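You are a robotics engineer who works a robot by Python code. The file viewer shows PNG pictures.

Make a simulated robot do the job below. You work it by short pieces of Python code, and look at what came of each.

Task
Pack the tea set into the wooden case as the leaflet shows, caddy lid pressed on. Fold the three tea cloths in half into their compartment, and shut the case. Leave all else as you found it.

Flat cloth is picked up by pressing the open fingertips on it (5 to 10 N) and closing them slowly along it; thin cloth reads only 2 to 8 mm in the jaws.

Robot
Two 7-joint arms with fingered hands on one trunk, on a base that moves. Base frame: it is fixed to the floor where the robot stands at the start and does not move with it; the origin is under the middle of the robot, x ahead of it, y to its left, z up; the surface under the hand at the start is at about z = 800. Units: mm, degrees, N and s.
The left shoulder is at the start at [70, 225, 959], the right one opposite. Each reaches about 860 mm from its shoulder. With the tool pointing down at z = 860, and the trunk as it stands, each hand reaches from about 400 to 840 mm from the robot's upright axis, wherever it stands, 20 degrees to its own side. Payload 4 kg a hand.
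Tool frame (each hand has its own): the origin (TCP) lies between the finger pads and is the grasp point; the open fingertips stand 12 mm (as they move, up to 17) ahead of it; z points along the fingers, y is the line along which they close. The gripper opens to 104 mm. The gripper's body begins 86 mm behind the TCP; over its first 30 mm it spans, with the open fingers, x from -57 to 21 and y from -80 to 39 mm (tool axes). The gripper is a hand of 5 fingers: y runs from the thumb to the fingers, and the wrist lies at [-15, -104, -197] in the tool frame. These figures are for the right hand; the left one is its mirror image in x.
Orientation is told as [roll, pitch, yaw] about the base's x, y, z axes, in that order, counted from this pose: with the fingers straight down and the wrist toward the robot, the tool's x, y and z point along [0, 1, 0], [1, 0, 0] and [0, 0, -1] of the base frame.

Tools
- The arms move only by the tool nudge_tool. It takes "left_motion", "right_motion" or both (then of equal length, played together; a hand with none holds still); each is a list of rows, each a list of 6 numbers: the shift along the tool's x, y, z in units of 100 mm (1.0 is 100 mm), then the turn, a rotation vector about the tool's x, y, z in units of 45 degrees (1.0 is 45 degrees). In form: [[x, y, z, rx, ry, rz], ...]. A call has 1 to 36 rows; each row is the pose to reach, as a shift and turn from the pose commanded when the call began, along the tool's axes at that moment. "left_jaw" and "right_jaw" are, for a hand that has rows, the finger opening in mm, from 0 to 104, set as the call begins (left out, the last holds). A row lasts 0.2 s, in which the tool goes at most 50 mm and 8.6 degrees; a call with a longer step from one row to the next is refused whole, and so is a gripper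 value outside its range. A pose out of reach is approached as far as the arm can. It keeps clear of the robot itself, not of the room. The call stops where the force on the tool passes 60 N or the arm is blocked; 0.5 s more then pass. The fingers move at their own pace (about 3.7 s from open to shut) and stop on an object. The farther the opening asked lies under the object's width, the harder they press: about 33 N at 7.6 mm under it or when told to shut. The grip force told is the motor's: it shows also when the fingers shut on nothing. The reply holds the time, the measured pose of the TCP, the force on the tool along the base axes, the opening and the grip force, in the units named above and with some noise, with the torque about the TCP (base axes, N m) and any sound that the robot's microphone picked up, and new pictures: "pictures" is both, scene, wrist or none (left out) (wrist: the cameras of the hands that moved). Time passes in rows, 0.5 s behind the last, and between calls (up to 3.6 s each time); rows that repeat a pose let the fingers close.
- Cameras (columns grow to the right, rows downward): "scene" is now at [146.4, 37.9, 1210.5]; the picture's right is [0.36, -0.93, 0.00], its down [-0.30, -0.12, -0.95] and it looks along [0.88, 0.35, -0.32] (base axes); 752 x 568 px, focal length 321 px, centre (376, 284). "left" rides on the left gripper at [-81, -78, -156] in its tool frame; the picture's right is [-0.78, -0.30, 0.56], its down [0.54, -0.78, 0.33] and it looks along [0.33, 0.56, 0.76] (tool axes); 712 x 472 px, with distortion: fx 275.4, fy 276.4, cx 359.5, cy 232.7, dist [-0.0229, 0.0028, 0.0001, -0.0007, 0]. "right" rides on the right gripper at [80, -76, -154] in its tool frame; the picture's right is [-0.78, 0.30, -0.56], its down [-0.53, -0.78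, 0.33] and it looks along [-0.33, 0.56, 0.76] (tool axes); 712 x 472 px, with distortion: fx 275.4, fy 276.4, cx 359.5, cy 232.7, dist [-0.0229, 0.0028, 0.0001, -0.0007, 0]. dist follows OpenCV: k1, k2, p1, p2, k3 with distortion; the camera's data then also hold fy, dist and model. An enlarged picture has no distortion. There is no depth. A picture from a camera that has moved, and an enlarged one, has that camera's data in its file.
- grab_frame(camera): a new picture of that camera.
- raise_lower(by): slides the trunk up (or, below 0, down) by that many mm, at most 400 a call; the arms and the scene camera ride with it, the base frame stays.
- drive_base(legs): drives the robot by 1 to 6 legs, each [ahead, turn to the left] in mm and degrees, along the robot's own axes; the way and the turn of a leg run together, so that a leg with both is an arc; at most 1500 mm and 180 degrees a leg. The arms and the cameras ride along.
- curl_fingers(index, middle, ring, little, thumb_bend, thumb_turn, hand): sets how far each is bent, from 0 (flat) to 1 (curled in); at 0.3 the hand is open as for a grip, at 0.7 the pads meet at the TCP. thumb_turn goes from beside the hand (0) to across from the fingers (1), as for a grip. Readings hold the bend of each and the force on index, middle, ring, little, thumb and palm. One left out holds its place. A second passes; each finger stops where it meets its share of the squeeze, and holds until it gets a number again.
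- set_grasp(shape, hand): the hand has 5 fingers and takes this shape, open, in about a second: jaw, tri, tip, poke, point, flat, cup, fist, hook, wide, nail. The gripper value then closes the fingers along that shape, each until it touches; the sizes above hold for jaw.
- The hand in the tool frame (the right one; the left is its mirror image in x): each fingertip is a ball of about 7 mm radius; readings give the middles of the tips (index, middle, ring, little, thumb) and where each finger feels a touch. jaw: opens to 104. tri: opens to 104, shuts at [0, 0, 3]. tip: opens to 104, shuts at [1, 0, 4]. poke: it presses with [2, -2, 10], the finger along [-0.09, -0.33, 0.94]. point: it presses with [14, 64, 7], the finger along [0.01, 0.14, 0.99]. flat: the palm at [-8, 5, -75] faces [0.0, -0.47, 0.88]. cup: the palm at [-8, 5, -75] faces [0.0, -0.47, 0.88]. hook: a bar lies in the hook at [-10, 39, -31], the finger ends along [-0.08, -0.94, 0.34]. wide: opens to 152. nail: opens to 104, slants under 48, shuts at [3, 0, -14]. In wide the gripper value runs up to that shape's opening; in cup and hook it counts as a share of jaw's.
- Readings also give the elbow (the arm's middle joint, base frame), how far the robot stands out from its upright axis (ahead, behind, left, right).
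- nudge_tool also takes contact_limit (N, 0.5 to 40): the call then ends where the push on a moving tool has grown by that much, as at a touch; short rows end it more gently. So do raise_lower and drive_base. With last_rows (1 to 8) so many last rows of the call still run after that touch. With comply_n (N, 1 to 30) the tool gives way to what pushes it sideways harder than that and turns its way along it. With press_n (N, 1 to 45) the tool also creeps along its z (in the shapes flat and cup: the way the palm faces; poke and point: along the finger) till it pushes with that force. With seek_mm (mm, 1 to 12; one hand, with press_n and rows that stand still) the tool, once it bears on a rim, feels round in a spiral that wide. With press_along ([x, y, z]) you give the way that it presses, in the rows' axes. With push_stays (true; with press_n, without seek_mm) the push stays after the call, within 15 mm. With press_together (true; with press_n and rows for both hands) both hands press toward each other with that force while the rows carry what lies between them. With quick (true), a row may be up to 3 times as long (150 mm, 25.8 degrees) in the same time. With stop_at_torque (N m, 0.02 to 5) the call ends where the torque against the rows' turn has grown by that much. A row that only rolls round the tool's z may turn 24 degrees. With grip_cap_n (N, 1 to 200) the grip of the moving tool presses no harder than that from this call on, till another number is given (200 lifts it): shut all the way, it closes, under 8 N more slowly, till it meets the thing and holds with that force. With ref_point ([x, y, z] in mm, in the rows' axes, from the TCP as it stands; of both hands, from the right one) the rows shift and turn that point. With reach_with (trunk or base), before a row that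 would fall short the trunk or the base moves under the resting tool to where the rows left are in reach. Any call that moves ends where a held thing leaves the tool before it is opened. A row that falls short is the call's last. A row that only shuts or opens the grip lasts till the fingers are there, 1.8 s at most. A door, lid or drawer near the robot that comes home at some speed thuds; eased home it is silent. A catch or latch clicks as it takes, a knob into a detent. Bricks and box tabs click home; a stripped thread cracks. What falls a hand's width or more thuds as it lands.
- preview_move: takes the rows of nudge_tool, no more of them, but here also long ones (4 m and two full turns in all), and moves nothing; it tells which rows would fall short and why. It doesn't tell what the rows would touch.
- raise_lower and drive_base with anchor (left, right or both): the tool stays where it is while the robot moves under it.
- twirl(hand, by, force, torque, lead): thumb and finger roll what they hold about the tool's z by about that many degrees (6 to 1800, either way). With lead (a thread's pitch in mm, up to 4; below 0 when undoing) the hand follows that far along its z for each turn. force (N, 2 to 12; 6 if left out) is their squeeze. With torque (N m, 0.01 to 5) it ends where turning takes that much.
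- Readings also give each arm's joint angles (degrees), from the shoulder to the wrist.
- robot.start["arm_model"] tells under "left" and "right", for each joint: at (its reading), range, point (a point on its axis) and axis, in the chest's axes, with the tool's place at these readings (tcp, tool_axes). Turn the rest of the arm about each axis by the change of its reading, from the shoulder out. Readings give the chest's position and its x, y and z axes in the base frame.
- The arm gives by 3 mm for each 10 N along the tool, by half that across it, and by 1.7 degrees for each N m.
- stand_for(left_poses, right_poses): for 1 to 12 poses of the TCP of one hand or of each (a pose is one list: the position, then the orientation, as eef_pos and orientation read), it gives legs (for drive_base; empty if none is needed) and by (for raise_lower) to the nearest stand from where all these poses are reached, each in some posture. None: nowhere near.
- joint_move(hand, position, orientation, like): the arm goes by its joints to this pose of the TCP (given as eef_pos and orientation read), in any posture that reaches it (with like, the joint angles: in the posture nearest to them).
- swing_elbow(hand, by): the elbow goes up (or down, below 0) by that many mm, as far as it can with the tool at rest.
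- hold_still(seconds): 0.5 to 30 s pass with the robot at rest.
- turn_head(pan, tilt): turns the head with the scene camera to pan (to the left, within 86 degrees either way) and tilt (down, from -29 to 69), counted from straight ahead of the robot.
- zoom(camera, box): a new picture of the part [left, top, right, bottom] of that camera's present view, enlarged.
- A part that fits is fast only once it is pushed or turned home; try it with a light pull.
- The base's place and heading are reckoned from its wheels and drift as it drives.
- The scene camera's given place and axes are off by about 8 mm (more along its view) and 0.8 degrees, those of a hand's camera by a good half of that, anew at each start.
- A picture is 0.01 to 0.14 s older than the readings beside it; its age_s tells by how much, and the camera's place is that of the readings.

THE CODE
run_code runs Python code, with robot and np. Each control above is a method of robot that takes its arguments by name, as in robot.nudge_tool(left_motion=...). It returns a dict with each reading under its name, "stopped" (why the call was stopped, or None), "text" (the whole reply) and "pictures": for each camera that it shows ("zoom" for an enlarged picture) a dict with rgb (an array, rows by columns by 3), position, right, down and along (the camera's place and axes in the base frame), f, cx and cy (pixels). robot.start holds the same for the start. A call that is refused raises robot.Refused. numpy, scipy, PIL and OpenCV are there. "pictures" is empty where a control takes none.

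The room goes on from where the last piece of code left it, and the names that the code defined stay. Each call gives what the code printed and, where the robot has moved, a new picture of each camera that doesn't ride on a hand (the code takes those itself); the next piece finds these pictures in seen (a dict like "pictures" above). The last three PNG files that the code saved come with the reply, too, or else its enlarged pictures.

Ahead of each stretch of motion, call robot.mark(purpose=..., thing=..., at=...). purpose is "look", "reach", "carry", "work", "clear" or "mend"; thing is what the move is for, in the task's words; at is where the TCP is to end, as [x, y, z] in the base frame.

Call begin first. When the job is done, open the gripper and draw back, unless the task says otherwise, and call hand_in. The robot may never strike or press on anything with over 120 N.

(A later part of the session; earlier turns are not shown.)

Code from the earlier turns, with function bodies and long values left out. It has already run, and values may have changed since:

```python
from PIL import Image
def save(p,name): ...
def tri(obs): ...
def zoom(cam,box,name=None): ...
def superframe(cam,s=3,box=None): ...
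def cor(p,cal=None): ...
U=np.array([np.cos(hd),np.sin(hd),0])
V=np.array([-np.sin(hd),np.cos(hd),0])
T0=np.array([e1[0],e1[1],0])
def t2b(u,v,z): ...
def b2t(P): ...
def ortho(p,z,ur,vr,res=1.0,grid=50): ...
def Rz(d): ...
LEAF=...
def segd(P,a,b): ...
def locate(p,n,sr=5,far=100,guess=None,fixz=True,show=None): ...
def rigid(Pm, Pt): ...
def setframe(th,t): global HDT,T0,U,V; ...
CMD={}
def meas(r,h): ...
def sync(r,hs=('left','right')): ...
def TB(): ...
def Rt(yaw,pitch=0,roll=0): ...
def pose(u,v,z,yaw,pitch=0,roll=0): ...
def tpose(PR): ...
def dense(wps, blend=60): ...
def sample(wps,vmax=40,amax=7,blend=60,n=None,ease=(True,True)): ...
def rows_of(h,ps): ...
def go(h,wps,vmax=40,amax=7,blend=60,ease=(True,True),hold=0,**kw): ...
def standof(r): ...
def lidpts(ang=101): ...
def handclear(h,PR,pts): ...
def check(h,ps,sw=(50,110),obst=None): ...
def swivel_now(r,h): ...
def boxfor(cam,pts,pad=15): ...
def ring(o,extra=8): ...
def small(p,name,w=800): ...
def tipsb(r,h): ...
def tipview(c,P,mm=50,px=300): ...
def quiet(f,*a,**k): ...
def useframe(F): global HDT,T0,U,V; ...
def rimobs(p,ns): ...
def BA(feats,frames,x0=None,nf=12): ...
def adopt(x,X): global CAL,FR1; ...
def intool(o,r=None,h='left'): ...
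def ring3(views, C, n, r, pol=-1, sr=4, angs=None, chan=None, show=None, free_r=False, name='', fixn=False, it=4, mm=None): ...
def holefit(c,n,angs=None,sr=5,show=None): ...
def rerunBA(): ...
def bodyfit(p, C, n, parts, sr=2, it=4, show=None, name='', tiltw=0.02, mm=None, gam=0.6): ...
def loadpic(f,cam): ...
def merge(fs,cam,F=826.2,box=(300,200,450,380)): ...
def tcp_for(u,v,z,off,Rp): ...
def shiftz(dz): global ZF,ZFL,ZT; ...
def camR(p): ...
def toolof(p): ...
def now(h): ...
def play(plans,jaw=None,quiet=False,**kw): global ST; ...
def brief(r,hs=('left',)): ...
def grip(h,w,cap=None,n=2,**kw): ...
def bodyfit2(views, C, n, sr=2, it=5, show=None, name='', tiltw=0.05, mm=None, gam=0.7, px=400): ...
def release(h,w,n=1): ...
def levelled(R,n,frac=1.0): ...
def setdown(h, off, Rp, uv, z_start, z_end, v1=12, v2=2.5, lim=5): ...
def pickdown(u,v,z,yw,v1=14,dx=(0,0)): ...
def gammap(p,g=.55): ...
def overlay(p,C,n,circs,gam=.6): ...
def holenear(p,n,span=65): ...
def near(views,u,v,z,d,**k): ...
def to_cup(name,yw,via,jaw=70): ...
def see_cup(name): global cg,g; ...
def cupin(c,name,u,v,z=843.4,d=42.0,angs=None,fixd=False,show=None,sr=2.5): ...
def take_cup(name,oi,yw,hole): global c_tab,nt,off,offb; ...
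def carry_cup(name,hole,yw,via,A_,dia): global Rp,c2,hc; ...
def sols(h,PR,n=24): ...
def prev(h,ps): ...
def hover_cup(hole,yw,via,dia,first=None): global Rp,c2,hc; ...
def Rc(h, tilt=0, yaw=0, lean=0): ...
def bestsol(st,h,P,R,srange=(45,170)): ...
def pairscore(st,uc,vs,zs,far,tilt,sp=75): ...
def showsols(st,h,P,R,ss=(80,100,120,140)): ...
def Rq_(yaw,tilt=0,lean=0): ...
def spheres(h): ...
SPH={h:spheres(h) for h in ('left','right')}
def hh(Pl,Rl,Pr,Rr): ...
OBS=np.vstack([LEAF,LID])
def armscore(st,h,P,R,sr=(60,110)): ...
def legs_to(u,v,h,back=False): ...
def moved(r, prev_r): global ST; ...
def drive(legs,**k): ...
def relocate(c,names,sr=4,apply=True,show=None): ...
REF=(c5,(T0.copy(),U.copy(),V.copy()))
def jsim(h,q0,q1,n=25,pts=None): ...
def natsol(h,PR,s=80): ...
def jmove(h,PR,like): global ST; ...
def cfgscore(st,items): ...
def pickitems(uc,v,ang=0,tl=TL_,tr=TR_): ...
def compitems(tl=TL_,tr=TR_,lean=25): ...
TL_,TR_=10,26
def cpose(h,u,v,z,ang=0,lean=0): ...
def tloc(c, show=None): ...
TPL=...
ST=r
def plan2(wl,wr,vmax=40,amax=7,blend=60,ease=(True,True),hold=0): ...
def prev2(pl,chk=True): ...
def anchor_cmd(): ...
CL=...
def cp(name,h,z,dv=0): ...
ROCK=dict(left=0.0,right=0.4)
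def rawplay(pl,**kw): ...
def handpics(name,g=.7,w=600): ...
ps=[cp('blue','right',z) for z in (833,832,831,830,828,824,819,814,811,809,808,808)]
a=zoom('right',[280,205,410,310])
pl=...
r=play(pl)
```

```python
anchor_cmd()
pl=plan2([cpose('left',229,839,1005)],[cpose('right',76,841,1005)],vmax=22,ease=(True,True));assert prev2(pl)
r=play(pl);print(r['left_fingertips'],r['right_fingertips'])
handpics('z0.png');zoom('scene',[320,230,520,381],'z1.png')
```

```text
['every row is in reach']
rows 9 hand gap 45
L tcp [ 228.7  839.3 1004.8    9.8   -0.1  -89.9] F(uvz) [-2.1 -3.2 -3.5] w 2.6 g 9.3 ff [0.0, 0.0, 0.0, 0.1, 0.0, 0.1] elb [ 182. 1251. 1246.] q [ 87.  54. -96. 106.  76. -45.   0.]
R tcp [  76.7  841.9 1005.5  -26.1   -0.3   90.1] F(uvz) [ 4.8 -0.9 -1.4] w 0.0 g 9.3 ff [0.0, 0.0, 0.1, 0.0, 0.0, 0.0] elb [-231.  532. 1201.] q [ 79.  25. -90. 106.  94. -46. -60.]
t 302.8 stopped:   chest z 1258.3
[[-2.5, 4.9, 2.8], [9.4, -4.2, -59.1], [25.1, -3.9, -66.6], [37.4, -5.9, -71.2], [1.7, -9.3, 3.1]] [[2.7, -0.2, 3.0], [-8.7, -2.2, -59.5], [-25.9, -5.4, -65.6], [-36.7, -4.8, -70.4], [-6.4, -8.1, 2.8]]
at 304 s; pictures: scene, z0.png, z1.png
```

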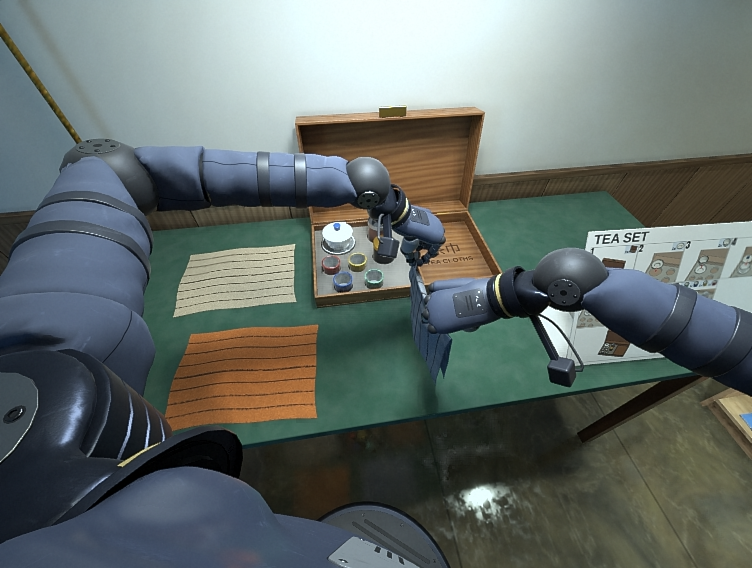

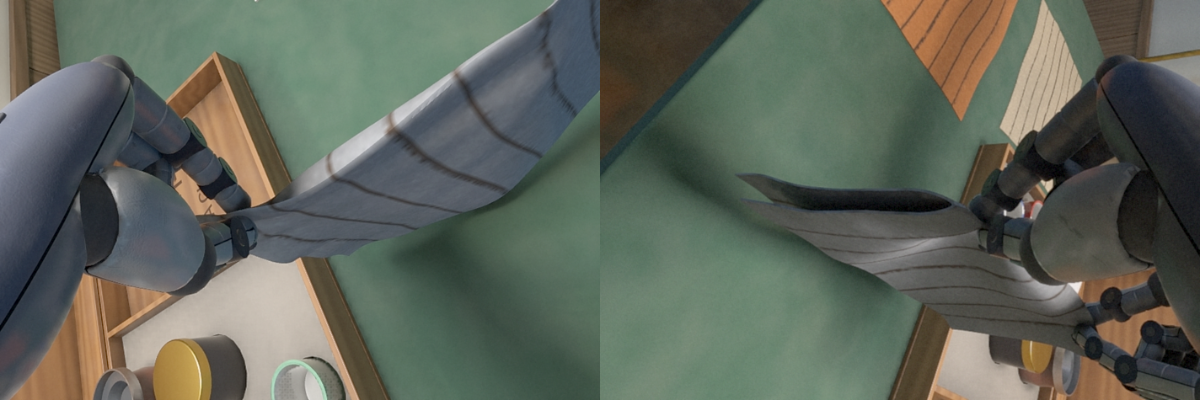

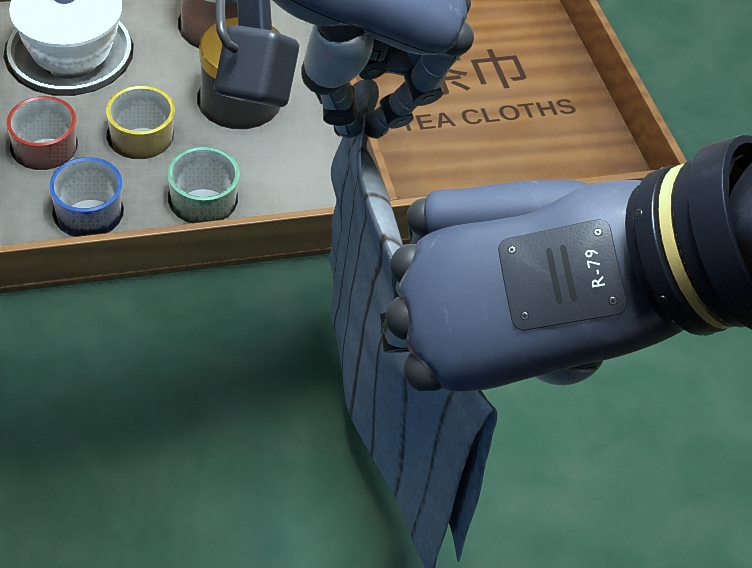

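```python
a=[dict(zoom(h,b),cam=h) for h,b in (('left',[250,150,560,400]),('right',[152,150,462,400]))];zs=dict(zoom('scene',[320,230,520,381]),cam='scene')
k=712/600
for pr,ps_ in (((138,174),(431,571)),((142,202),(458,562))):
    X,e=tri([(cor(a[1]),pr[0]*k,pr[1]*k),(cor(zs),*ps_)]);print(b2t(X),e)
r=drive([[200,0]])
SS8=superframe('scene',3,[180,130,620,420]);th,t_=tloc(cor(SS8));setframe(th,t_);print(np.round(standof(ST),1),tpose(CMD['left']),tpose(CMD['right']))
```

```text
[ 35.6 835.3 862.9] [2.2, 2.2]
[ 39.  821.6 870.8] [1.4, 1.4]
L tcp [ 388.1  720.3 1005.    10.     0.   -90.1] F(uvz) [-3.9 -2.7 -0.9] w 2.6 g 9.3 ff [0.1, 0.0, 0.0, 0.0, 0.0, 0.0] elb [ 344. 1131. 1246.] q [ 87.  54. -96. 106.  76. -45.   0.]
R tcp [ 235.9  722.9 1005.5  -26.    -0.1   89.9] F(uvz) [ 4.3 -1.1 -0.7] w 0.0 g 8.8 ff [0.0, 0.0, 0.1, 0.0, 0.0, 0.0] elb [ -71.  414. 1201.] q [ 79.  25. -90. 106.  94. -46. -60.]
t 307.5 stopped:   chest z 1258.3
[-167.6  912.7  -36.3 1258.3]
tloc -0.01 shift at case [ 0.6 -0.4] n 9 res 0.4
[-168.2  913.   -36.3 1258.3] [ 387.6  720.7 1005.    10.     0.   -90.2] [ 235.3  723.3 1005.5  -26.    -0.    89.8]
at 309 s; pictures: scene, 724_zoom.png, 725_zoom.png, 726_zoom.png
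```

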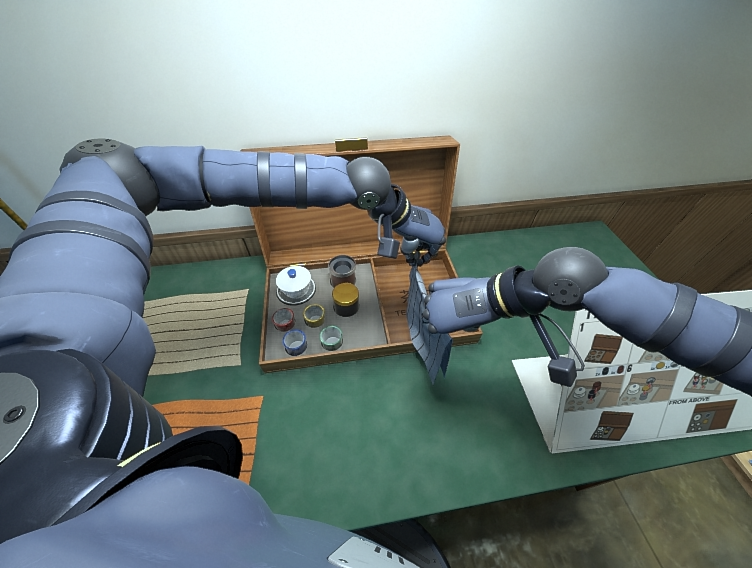

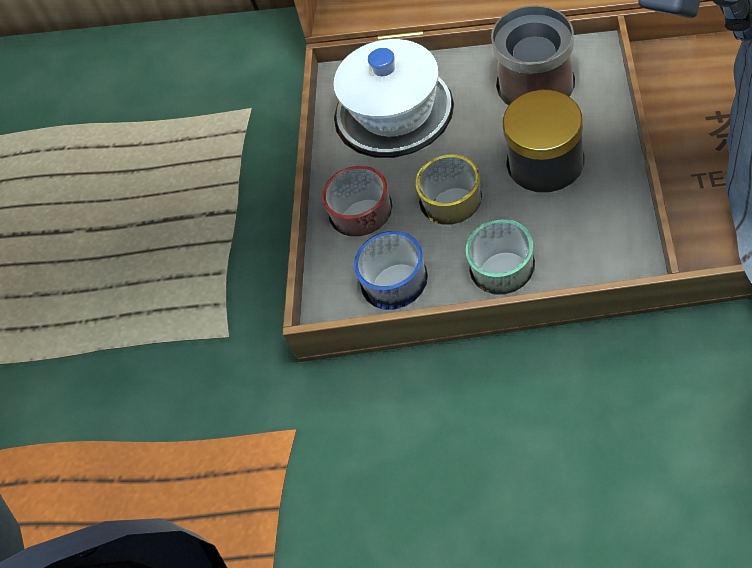

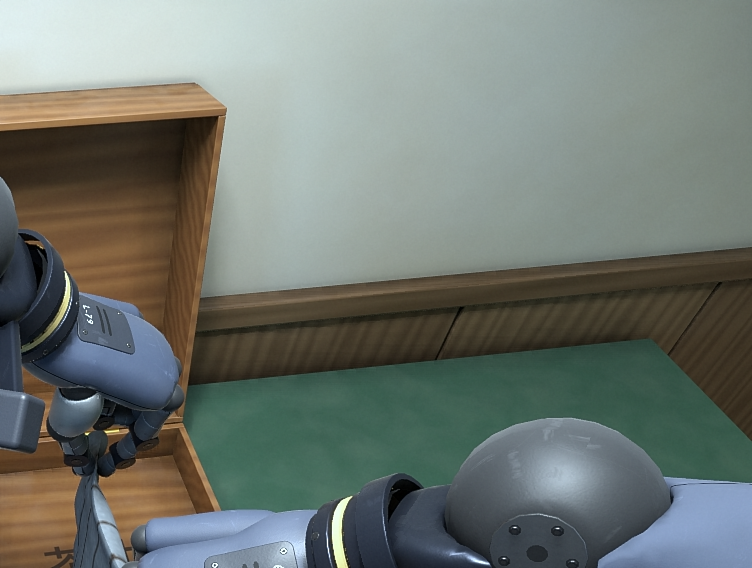

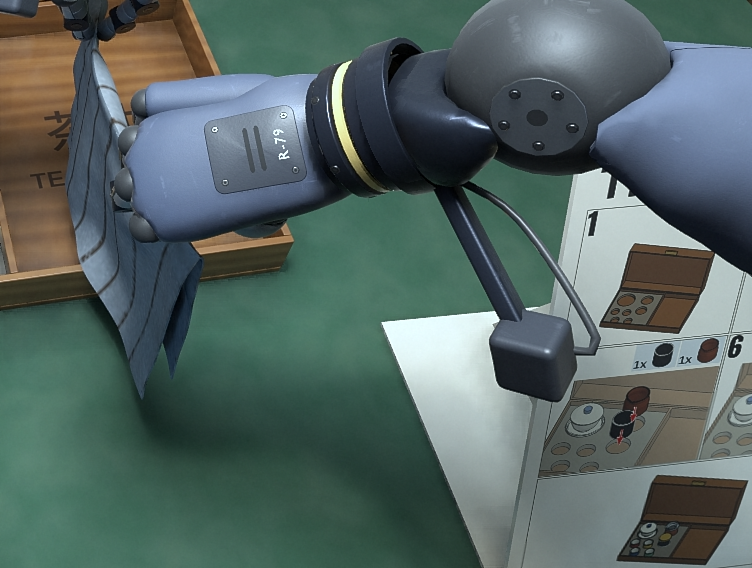

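```python
st=standof(ST);print(swivel_now(ST,'right'))
for ln in (0,12,25):
    for v,z in ((598,955),(716,836)):
        o=[x for x in sols('right',cpose('right',362,v,z,lean=ln),18) if x['q'][5]<0 and 60<=x['s']<=120 and x['q'][1]<90];Rb=Rz(st[2]);C=np.array([st[0],st[1],st[3]])
        print(ln,v,[(int(x['s']),round(min(segd(LEAF,C+Rb@x['S'],x['Et'])-62,segd(LEAF,x['Et'],C+Rb@x['W'])-48)),round(x['mg'])) for x in o],round(o[0]['d']))
def laypath(h,u,z0=955,dz=0,v0=598,v1=716,z1=836,ln=(22,15)):
    out=[]
    for t in np.linspace(0,1,5)[1:]:
        out.append(cpose(h,u,v0+(v1-v0)*t,z0+dz+(z1-z0)*t+8*np.sin(np.pi*t),lean=0 if h=='left' else ln[0]+(ln[1]-ln[0])*t))
    return out
anchor_cmd()
pl=plan2([cpose('left',514,640,1003),cpose('left',514,598,957)],[cpose('right',362,640,1003,lean=18),cpose('right',362,598,957,lean=22)],vmax=22,blend=35)
p2={h:pl[h]+laypath(h,514 if h=='left' else 362) for h in pl};ok=prev2(p2)
```

```text
(np.float64(96.0), 113)
0 598 [(60, 54, 4), (80, 46, 28), (100, 36, 35), (120, 24, 32)] 582
0 716 [(60, 22, 1), (80, 17, 22), (100, 18, 23), (120, 22, 22)] 590
12 598 [(60, 70, 23), (80, 62, 33), (100, 50, 34), (120, 36, 31)] 566
12 716 [(60, 55, 15), (80, 45, 20), (100, 44, 22), (120, 49, 21)] 579
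25 598 [(60, 89, 26), (80, 77, 31), (100, 63, 31), (120, 49, 29)] 553
25 716 [(60, 91, 11), (80, 77, 15), (100, 73, 18), (120, 79, 17)] 574
['every row is in reach']
rows 17 hand gap 35
at 309 s; pictures: scene
```

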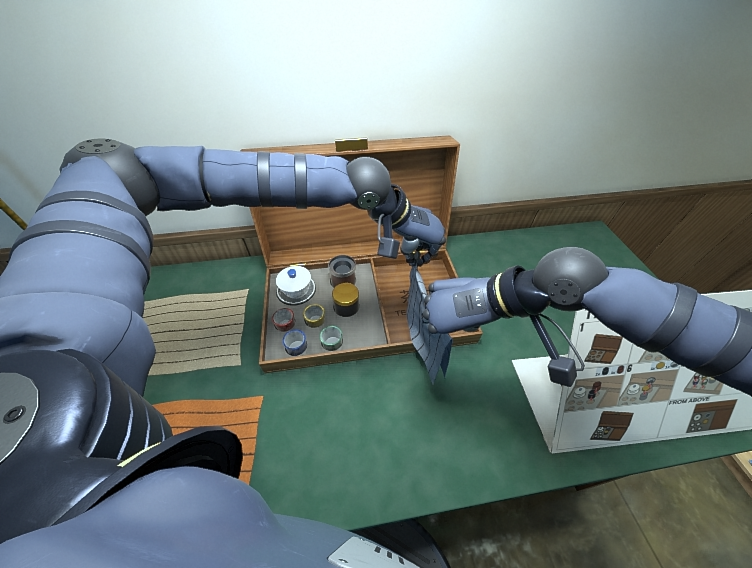

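```python
def sphclear(h,ps,pts=None):
    pts=OBS if pts is None else pts;M=TB().T
    return round(min((np.linalg.norm((b2t(P)+SPH[h][:,:3]@(M@R).T)[:,None]-pts[None],axis=2)-SPH[h][:,3:]).min() for P,R in ps))
pl=plan2([cpose('left',514,640,1003),cpose('left',514,615,985)],[cpose('right',362,640,1003,lean=22),cpose('right',362,615,985,lean=25)],vmax=22,blend=20)
print([sphclear(h,pl[h]+laypath(h,514 if h=='left' else 362,v0=612,ln=(25,15))) for h in pl]);assert prev2(pl)
r=play(pl);print(swivel_now(r,'right'))
hp=handpics('z0.png');zs=dict(zoom('scene',[350,230,530,366],'z1.png'),cam='scene')
```

```text
[63, 64]
['every row is in reach']
rows 11 hand gap 33
L tcp [514.8 614.7 984.4  10.    0.  -90.1] F(uvz) [-4.8 -0.3 -1.3] w 0.0 g 8.7 ff [0.0, 0.0, 0.1, 0.1, 0.0, 0.1] elb [ 343.  988. 1219.] q [ 82.  28. -90.  56.  97. -46. -34.]
R tcp [362.8 615.2 983.8 -26.1  24.8  90.1] F(uvz) [ 4.7 -1.5 -2. ] w 0.0 g 9.4 ff [0.1, 0.0, 0.1, 0.1, 0.1, 0.0] elb [   5.  476. 1230.] q [ 85.   8. -94.  71.  91. -59. -78.]
t 312.0 stopped:   chest z 1259.3
(np.float64(90.0), 95)
at 313 s; pictures: scene, z0.png, z1.png
```

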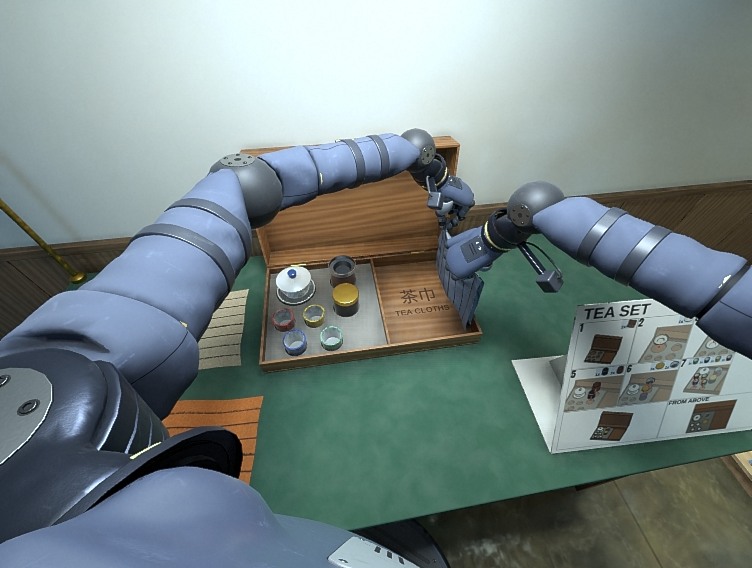

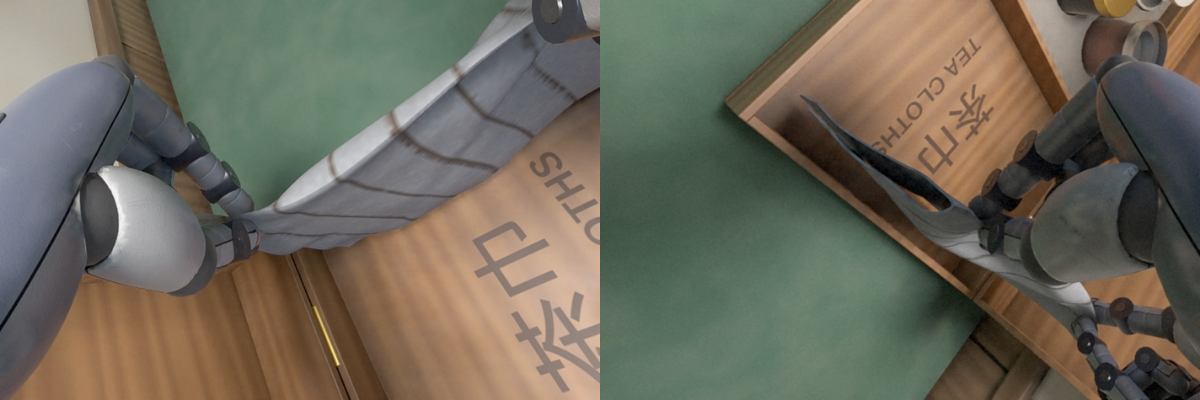

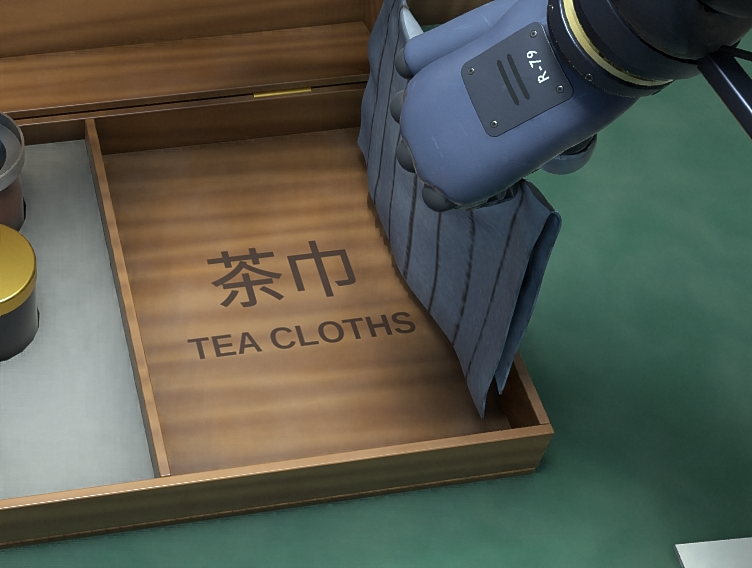

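```python
robot.mark(purpose="work", thing="blue tea cloth", at=list(t2b(514,720,836)))
def lay(uL,uR,dz=0,v0=612,v1=720,z0=952,z1=836):
    W={h:[cpose(h,u,v0,z0+dz,lean=0 if h=='left' else 25)]+laypath(h,u,z0=z0,dz=dz,v0=v0,v1=v1,z1=z1,ln=(25,14)) for h,u in (('left',uL),('right',uR))}
    return plan2(W['left'],W['right'],vmax=13,blend=12)
anchor_cmd();pl=lay(514,362);assert prev2(pl)
r=play(pl);print(swivel_now(r,'right'))
hp=handpics('z0.png');zs=dict(zoom('scene',[350,230,530,366],'z1.png'),cam='scene')
```

```text
['every row is in reach']
rows 18 hand gap 33
L tcp [513.8 720.6 836.7  10.   -0.1 -90. ] F(uvz) [-2.5 -4.5 -1.1] w 0.0 g 8.5 ff [0.0, 0.0, 0.0, 0.0, 0.1, 0.0] elb [ 333. 1065. 1148.] q [ 66.  40. -88.  62.  99. -34. -46.]
R tcp [361.5 720.2 836.4 -25.9  13.9  90.1] F(uvz) [ 4.2 -0.5 -0.2] w 0.0 g 9.1 ff [0.0, 0.0, 0.0, 0.1, 0.0, 0.0] elb [  16.  538. 1124.] q [ 66.  -2. -94.  59.  87. -46. -82.]
t 317.6 stopped:   chest z 1258.7
(np.float64(99.0), 49)
at 318 s; pictures: scene, z0.png, z1.png
```

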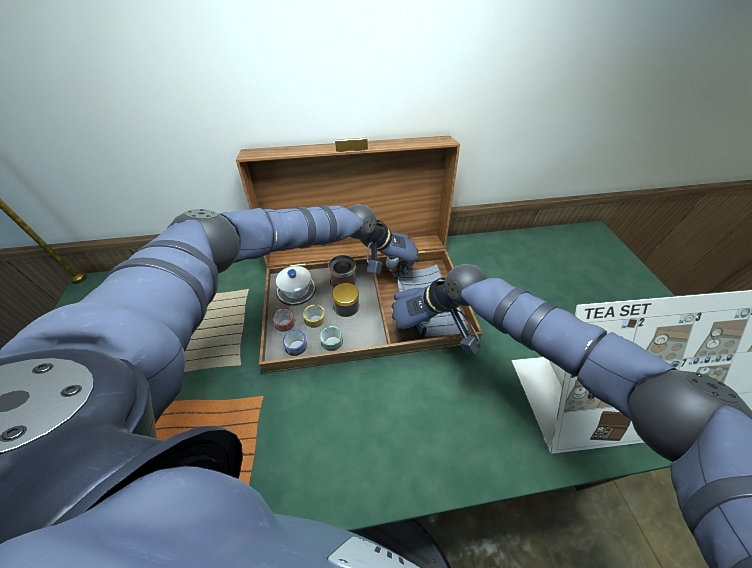

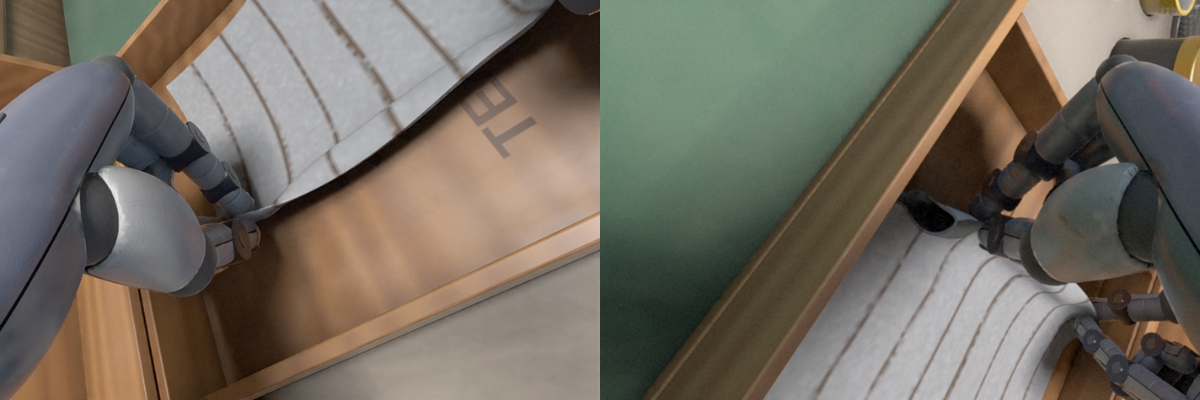

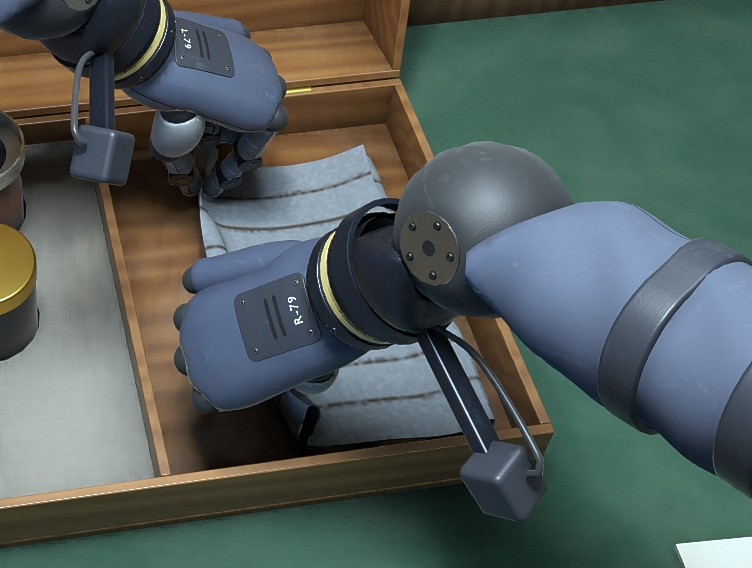

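```python
robot.mark(purpose="clear", thing="blue tea cloth", at=list(t2b(514,725,900)))
pl=plan2([cpose('left',514,727,829)],[cpose('right',362,724,830,lean=12)],vmax=5,ease=(False,True))
r=play(pl,quiet=True)
r=play({h:[CMD[h]] for h in ('left','right')},jaw=26);print(r['left_fingertips'],r['right_fingertips'])
hp=handpics('z0.png')
```

```text
L tcp [513.9 727.1 829.1  10.    0.  -90.1] F(uvz) [-1.9 -2.9  0. ] w 26.7 g 0.1 ff [0.0, 0.0, 0.1, 0.0, 0.1, 0.0] elb [ 331. 1069. 1144.] q [ 64.  40. -88.  61.  99. -33. -47.]
R tcp [362.1 724.3 830.5 -26.1  11.9  90. ] F(uvz) [ 5.9 -0.9 -1.6] w 28.7 g 0.1 ff [0.0, 0.1, 0.0, 0.0, 0.1, 0.0] elb [  14.  541. 1117.] q [ 65.  -2. -93.  58.  88. -45. -84.]
t 320.9 stopped:   chest z 1258.7
[[-0.5, 20.2, 3.9], [7.7, -3.8, -47.3], [25.1, -6.9, -56.7], [36.7, -7.9, -62.4], [0.1, -21.5, 2.5]] [[-0.3, 21.3, 3.9], [-9.6, -4.2, -46.3], [-25.3, -6.1, -56.0], [-36.6, -8.1, -61.6], [-0.2, -21.1, 2.4]]
at 321 s; pictures: scene, z0.png
```

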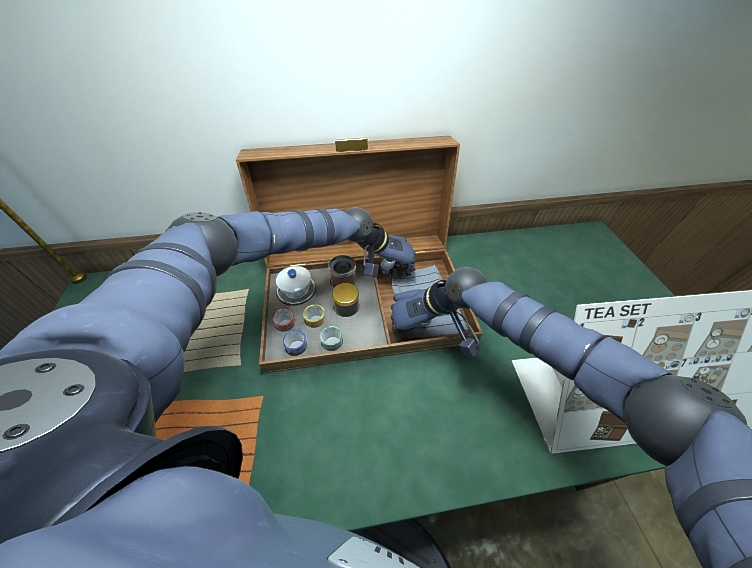

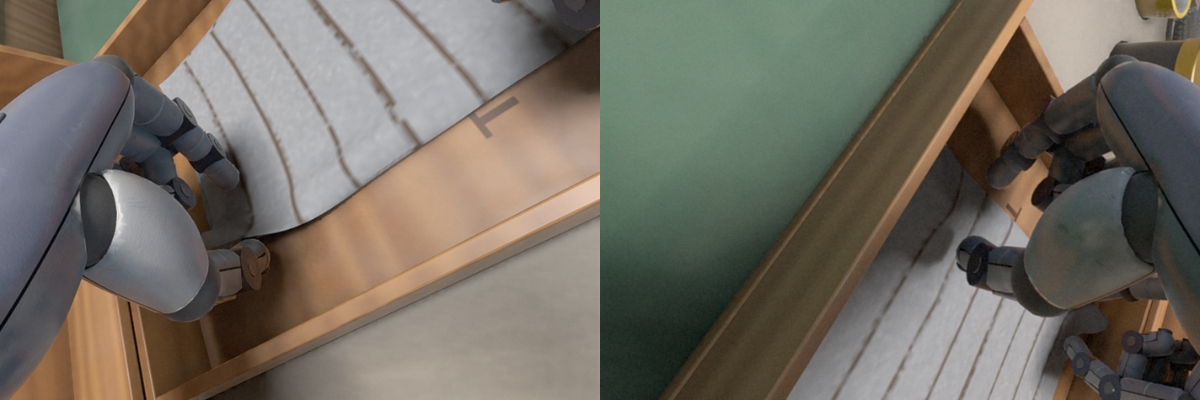

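```python
def pickitems2(name):
    c=CL[name];return [(h,np.array([*c[h],z]),Rz(c['ang'])@R) for h,R in (('left',Rq_(-90,TL_)),('right',Rq_(90,TR_))) for z in (811,1000)]
stB=standof(ST);hdg=np.radians(stB[2])
for back in (100,150,200):
    print(back,[(h_,cfgscore((stB[0]-back*np.cos(hdg),stB[1]-back*np.sin(hdg),h_,1259),pickitems2('orange'))[0][0]) for h_ in (-10,0,10,20,30)])
for u0 in (-160,-180):
  for v0 in (1200,1280,1360,1440):
    print('beige',u0,v0,[(h_,cfgscore((u0,v0,h_,1259),pickitems2('beige'))[0][0]) for h_ in (-40,-30,-20,-10,0)])
```

```text
100 [(-10, 0.0), (0, 3.0), (10, 11.0), (20, 20.0), (30, 18.0)]
150 [(-10, 1.0), (0, 10.0), (10, 19.0), (20, 22.0), (30, 13.0)]
200 [(-10, 7.0), (0, 17.0), (10, 25.0), (20, 15.0), (30, -9.0)]
beige -160 1200 [(-40, -9.0), (-30, 0.0), (-20, 12.0), (-10, 18.0), (0, -9.0)]
beige -160 1280 [(-40, -9.0), (-30, 11.0), (-20, 24.0), (-10, 13.0), (0, -9.0)]
beige -160 1360 [(-40, 6.0), (-30, 21.0), (-20, 21.0), (-10, 3.0), (0, -9.0)]
beige -160 1440 [(-40, 14.0), (-30, 25.0), (-20, 7.0), (-10, -9.0), (0, -9.0)]
beige -180 1200 [(-40, -9.0), (-30, -9.0), (-20, 10.0), (-10, 9.0), (0, -9.0)]
beige -180 1280 [(-40, -9.0), (-30, 8.0), (-20, 21.0), (-10, 4.0), (0, -9.0)]
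beige -180 1360 [(-40, 2.0), (-30, 18.0), (-20, 13.0), (-10, -9.0), (0, -9.0)]
beige -180 1440 [(-40, 8.0), (-30, 17.0), (-20, -9.0), (-10, -9.0), (0, -9.0)]
at 321 s; pictures: none, as the robot has not moved
```

```python
def via_stand(PR,stF,stN):
    # pose (base frame) wanted at future stand stF, expressed at the present stand stN
    p=b2t(PR[0]);d=stN[2]-stF[2];q=Rz(d)@(p-[stF[0],stF[1],0])+[stN[0],stN[1],0];return (t2b(*q),TB()@Rz(d)@TB().T@PR[1])
ROCK=dict(left=0.0,right=-0.2)
stA=(stB[0]-200*np.cos(hdg),stB[1]-200*np.sin(hdg),12)
tl,tr=[via_stand(cp('orange',h,930),stA,stB) for h in ('left','right')];print(tpose(tl),tpose(tr))
pl=plan2([cpose('left',514,735,850),cpose('left',505,735,915),(t2b(440,660,935),TB()@Rz(-25)@Rq_(-90,TL_)),tl],[cpose('right',362,724,855,lean=12),cpose('right',355,724,915,lean=12),(t2b(298,722,935),TB()@Rz(-25)@Rq_(90,TR_,6)),tr],vmax=30,amax=6,blend=25)
print([sphclear(h,pl[h]) for h in pl]);assert prev2(pl)
r=play(pl,jaw=None)
zs=superframe('scene',3,[350,230,530,366]);save(zs,'z1.png')
```

```text
[ 337.9  621.5  930.    10.     0.  -141. ] [240.8 742.5 930.  -26.   -0.2  39.1]
[83, 121]
['every row is in reach']
rows 15 hand gap 41
L tcp [ 338.   621.5  930.2   10.     0.  -140.9] F(uvz) [-4.5 -3.9 -1.1] w 26.4 g 0.1 ff [0.0, 0.0, 0.0, 0.0, 0.0, 0.0] elb [ 338. 1002. 1173.] q [ 73.  30. -85.  74. 109. -59. -75.]
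R tcp [240.  741.7 931.1 -26.   -0.1  39.2] F(uvz) [ 4.  -0.8 -1.3] w 28.7 g 0.0 ff [0.0, 0.0, 0.0, 0.0, 0.1, 0.0] elb [ -53.  470. 1102.] q [ 61.  15. -90. 113.  25. -68.  19.]
t 324.4 stopped:   chest z 1257.8
at 324 s; pictures: scene, z1.png
```

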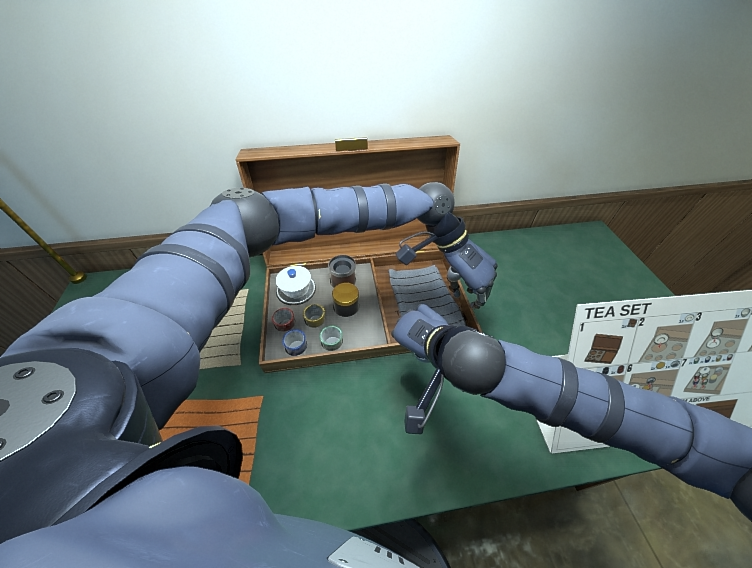

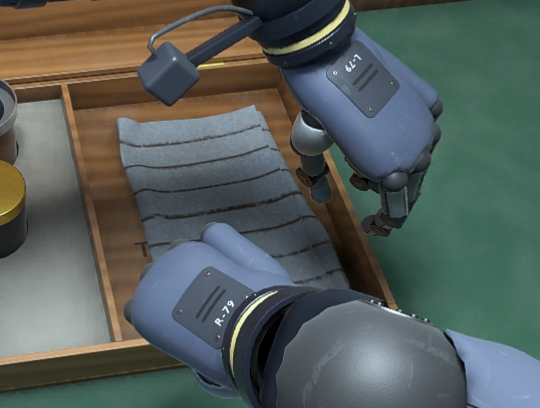

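```python
import inspect
print(CL,ROCK,TL_,TR_)
g=robot.grab_frame(camera='scene')['pictures']['scene']
Image.fromarray(g['rgb']).save('s0.png')
```

```text
{'blue': {'left': (229, 839), 'right': (78, 844.5), 'ang': 0}, 'orange': {'left': (225, 1214.5), 'right': (70, 1222.5), 'ang': -2.7}, 'beige': {'left': (515, 1272), 'right': (360, 1270.3), 'ang': 0.6}} {'left': 0.0, 'right': -0.2} 10 26
at 324 s; pictures: s0.png
```

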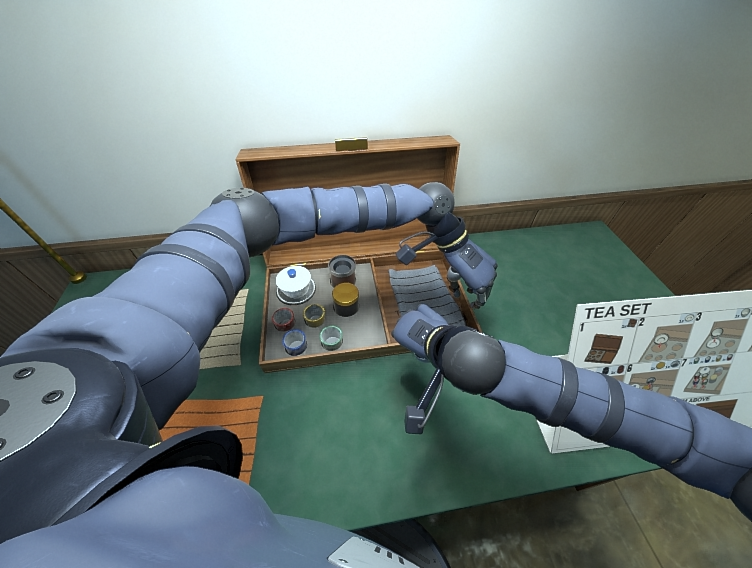

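```python
print(tpose(CMD['left']),tpose(CMD['right']))
# where the hands will be at stand A
for h in ('left','right'):
    PR=via_stand(CMD[h],stB,stA); print(h,tpose(PR), 'wanted',tpose(cp('orange',h,930)))
robot.mark(purpose='reach',thing='orange tea cloth',at=[float(x) for x in t2b(148,1218,930)])
r=drive([[-200,0],[0,48.3]])
```

```text
[ 337.9  621.5  930.    10.     0.  -141. ] [240.8 742.5 930.  -26.   -0.2  39.1]
left [ 225.  1214.5  930.    10.     0.   -92.7] wanted [ 225.  1214.5  930.    10.     0.   -92.7]
right [  70.  1222.5  930.   -26.    -0.2   87.4] wanted [  70.  1222.5  930.   -26.    -0.2   87.4]
L tcp [ 221.2 1224.   930.    10.     0.   -91.5] F(uvz) [-0.7 -4.7 -1.7] w 26.4 g 0.2 ff [0.0, 0.0, 0.0, 0.0, 0.1, 0.0] elb [ -68. 1472. 1173.] q [ 73.  30. -85.  74. 109. -59. -75.]
R tcp [  65.9 1228.2  930.8  -25.9   -0.3   88.5] F(uvz) [3.2 1.4 0. ] w 28.7 g 0.0 ff [0.0, 0.0, 0.1, 0.0, 0.1, 0.1] elb [  81.  829. 1101.] q [ 61.  15. -90. 113.  25. -68.  19.]
t 328.3 stopped:   chest z 1257.8
[-328.6 1029.7   13.1 1257.8]
at 328 s; pictures: scene
```

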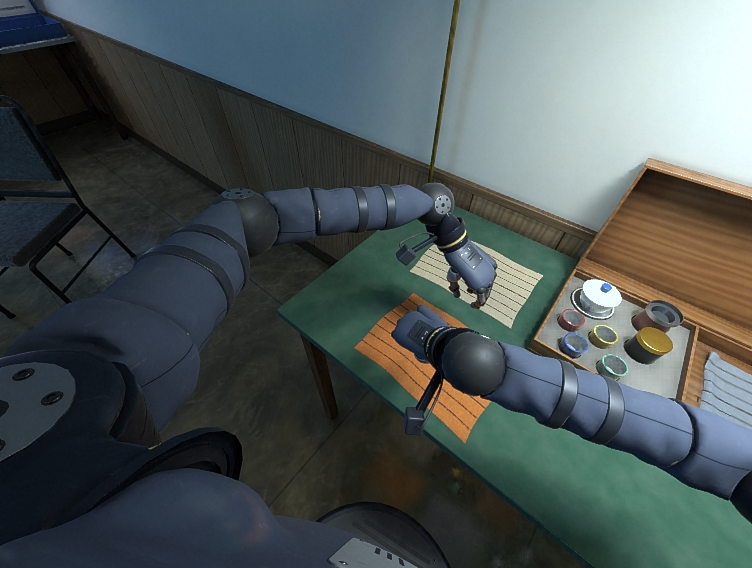

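```python
SS=superframe('scene',3,[260,150,752,500]); c=cor(SS)
try:
    th,t_=tloc(c); print(th,t_)
except Exception as e: print('tloc fail',e)
im=ortho(c,802,(-30,620),(950,1620),res=.7,grid=50)
Image.fromarray(im).save('o0.png')
```

```text
tloc 0.69 shift at case [0.4 8.7] n 2 res 0.1
0.6861931091200315 [10.1  3.6]
at 328 s; pictures: o0.png
```

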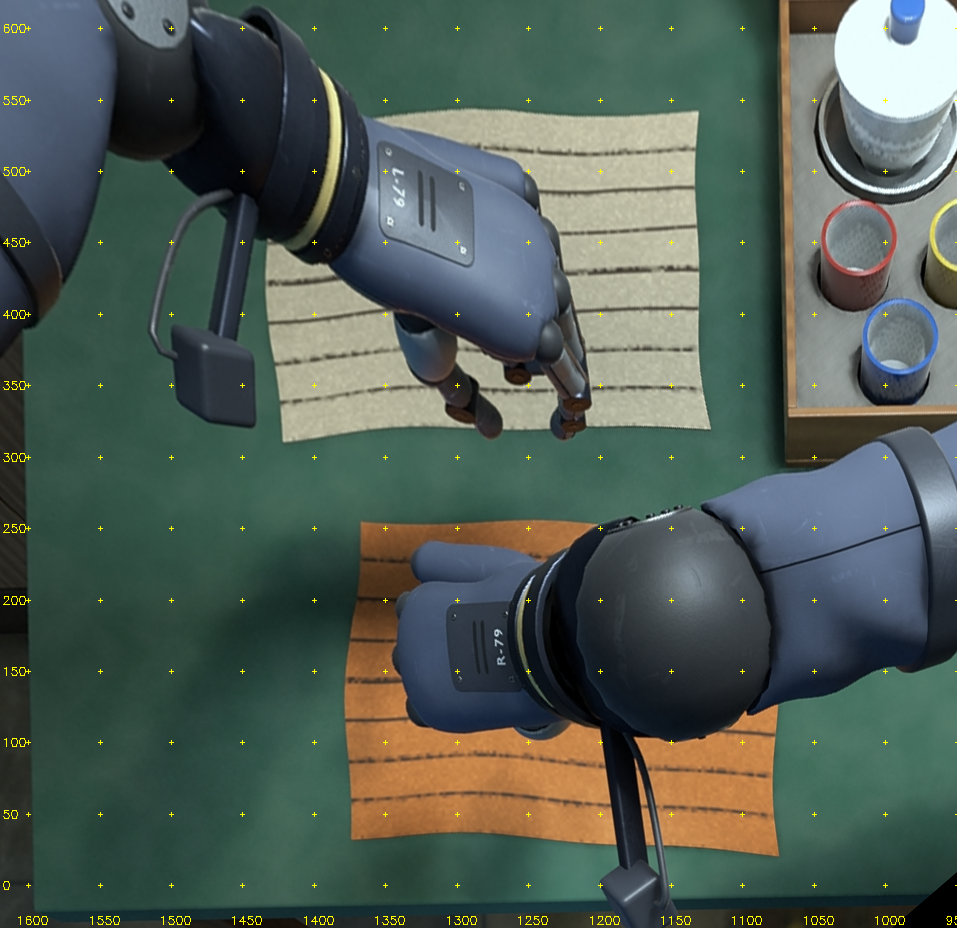

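```python
print(TPL)
cref,Fr=REF;cur=(T0.copy(),U.copy(),V.copy())
useframe(Fr);a=ortho(cref,802,(-30,620),(950,1620),res=.7,grid=50);useframe(cur)
Image.fromarray(a).save('o1.png')
```

```text
[(245, 513, 803, 20), (53, 523, 803, 18), (300, 577, 845, 14), (300, 1057, 845, 14), (300, 784, 845, 14), (570, 784, 845, 14), (575, 653, 846, 18), (572, 576, 845, 14), (504, 991, 892.5, 16), (433.3, 868, 881, 36), (677, 0, 800.6, 20), (519.4, 869, 885, 38), (410, 735, 808.2, 25), (410, 630, 808.2, 25)]
at 328 s; pictures: o1.png
```

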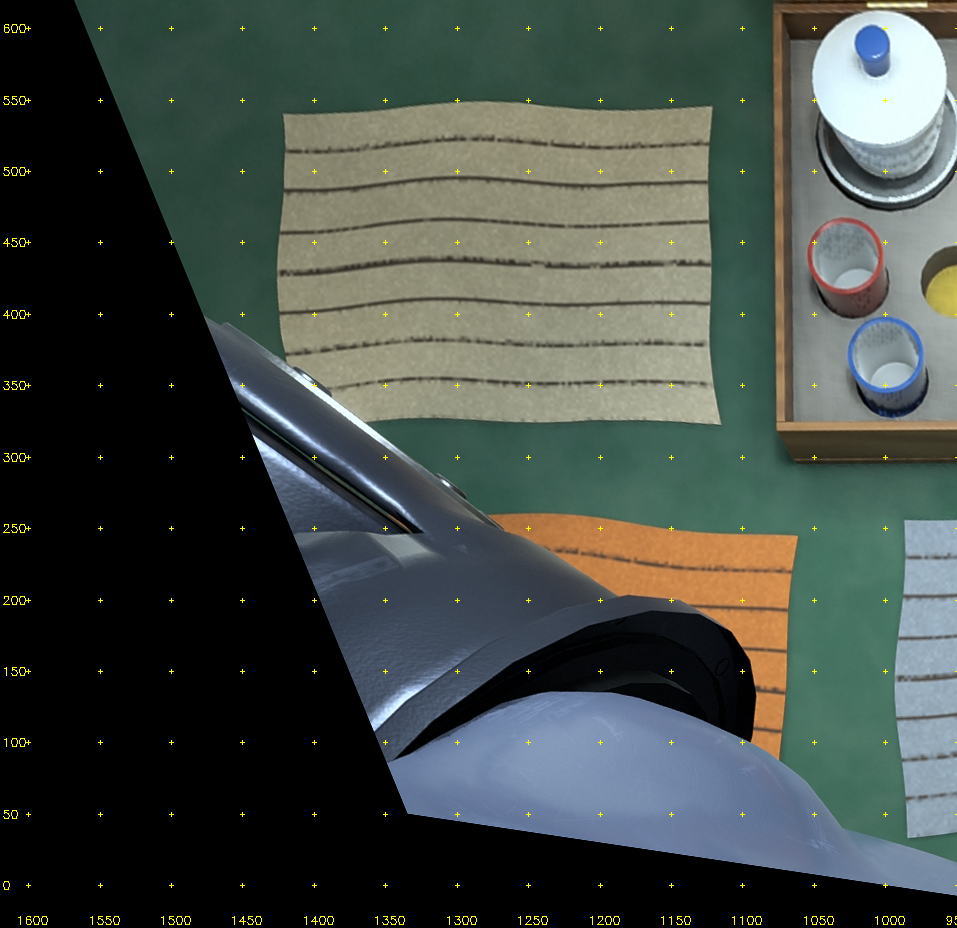

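```python
setframe(th,t_)
ROCK['right']=-0.3
print(tpose(CMD['left']),tpose(CMD['right']))
pl=plan2([cp('orange','left',880),cp('orange','left',822)],[cp('orange','right',880),cp('orange','right',822)],vmax=18)
for h,zf in (('left',808.0),('right',808.5)):
    pl[h]=pl[h][:-2]+[cp('orange',h,z) for z in (821,816.5,813,810.5,zf,zf,zf)]
print([round(b2t(p[0])[2],1) for p in pl['left']])
if prev2(pl):
    robot.mark(purpose='reach',thing='orange tea cloth',at=[float(x) for x in cp('orange','left',811)[0]])
    r=rawplay(pl,jaw=60)
    print(r.get('left_touch'),r.get('right_touch'))
    handpics('z0.png')
```

```text
[ 225.8 1217.8  930.    10.    -0.   -92.3] [  70.5 1223.9  930.8  -26.    -0.2   87.7]
[np.float64(924.0), np.float64(912.0), np.float64(894.9), np.float64(877.8), np.float64(860.6), np.float64(843.4), np.float64(831.4), np.float64(821.0), np.float64(816.5), np.float64(813.0), np.float64(810.5), np.float64(808.0), np.float64(808.0), np.float64(808.0)]
['every row is in reach']
rows 14 hand gap 49
L tcp [ 225.  1213.5  812.2   10.1   -0.3  -92.7] F(uvz) [ 0.  -3.9  5.4] w 59.4 g 0.0 ff [3.1, 0.0, 0.0, 0.0, 0.8, 0.0] elb [ -61. 1430. 1111.] q [ 62.  23. -85.  59. 109. -54. -89.]
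R tcp [  68.1 1223.1  811.9  -26.1   -0.3   87.8] F(uvz) [ 2.9 -0.1  5.7] w 64.7 g 9.7 ff [2.6, 0.1, 0.0, 0.1, 4.1, 0.1] elb [  44.  819. 1048.] q [ 50.  14. -96. 100.  11. -54.  21.]
t 331.6 stopped:   chest z 1258.1
[[-2.9, 38.7, 12.1], None, None, None, [-4.2, -42.9, 10.4]] [[3.0, 39.2, 12.0], None, None, None, [1.9, -43.1, 11.8]]
at 332 s; pictures: scene, z0.png
```

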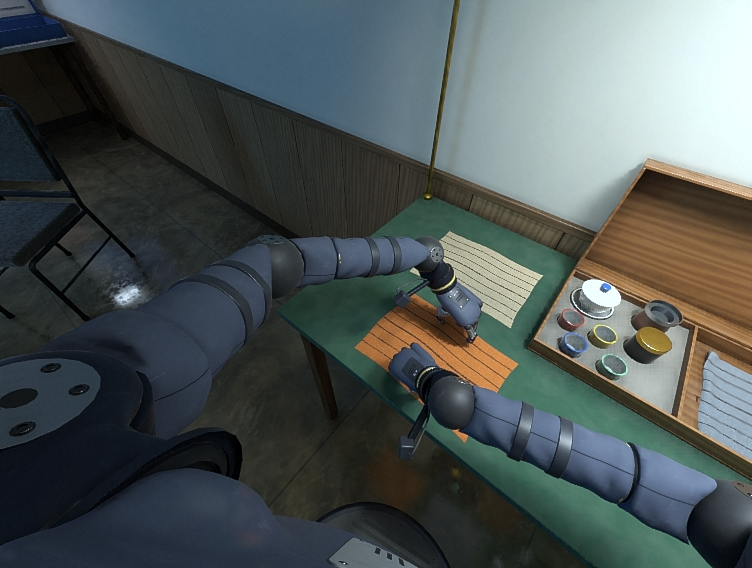

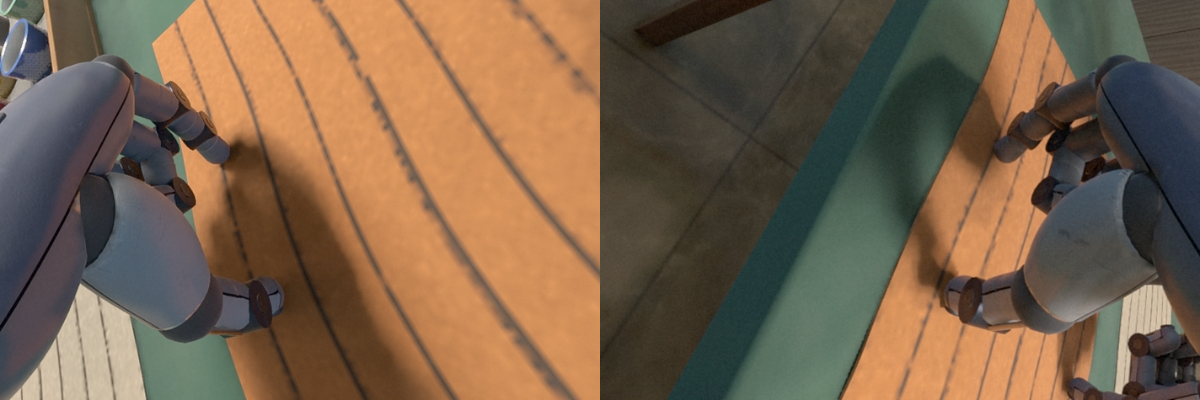

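```python
ROCK=dict(left=-0.7,right=-0.5)
robot.mark(purpose='work',thing='orange tea cloth',at=[float(x) for x in cp('orange','left',811)[0]])
r=rawplay({'left':[cp('orange','left',807.3)]*2,'right':[cp('orange','right',808.4)]*2})
print(r.get('left_touch'),r.get('right_touch'),r['left_fingertips'],r['right_fingertips'])
```

```text
L tcp [ 226.7 1215.2  812.6   10.2   -0.3  -92.6] F(uvz) [-0.2 -4.2 -0.2] w 33.0 g 1.0 ff [1.4, 0.0, 0.0, 0.0, 0.1, 0.0] elb [ -60. 1431. 1112.] q [ 62.  23. -84.  59. 109. -54. -89.]
R tcp [  69.  1223.5  811.5  -26.    -0.2   87.8] F(uvz) [2.6 1.8 0. ] w 36.3 g 19.8 ff [0.8, 0.0, 0.0, 0.1, 1.3, 0.1] elb [  44.  819. 1048.] q [ 50.  14. -96.  99.  12. -54.  21.]
t 333.1 stopped: stopped in row 2 (right hand): the held thing left the tool; the commanded pose is now the  chest z 1257.9
[[-3.5, 24.6, 12.4], None, None, None, None] [[4.8, 18.5, 11.0], None, None, None, [3.6, -19.6, 11.3]] [[-0.1, 22.3, 4.2], [8.2, -3.9, -53.9], [23.9, -6.0, -59.5], [36.4, -7.2, -66.3], [0.3, -24.2, 3.0]] [[1.8, 17.5, 1.8], [-7.5, -3.7, -49.9], [-24.6, -6.7, -58.5], [-35.5, -8.5, -64.0], [-0.2, -18.7, 1.3]]
at 333 s; pictures: scene
```

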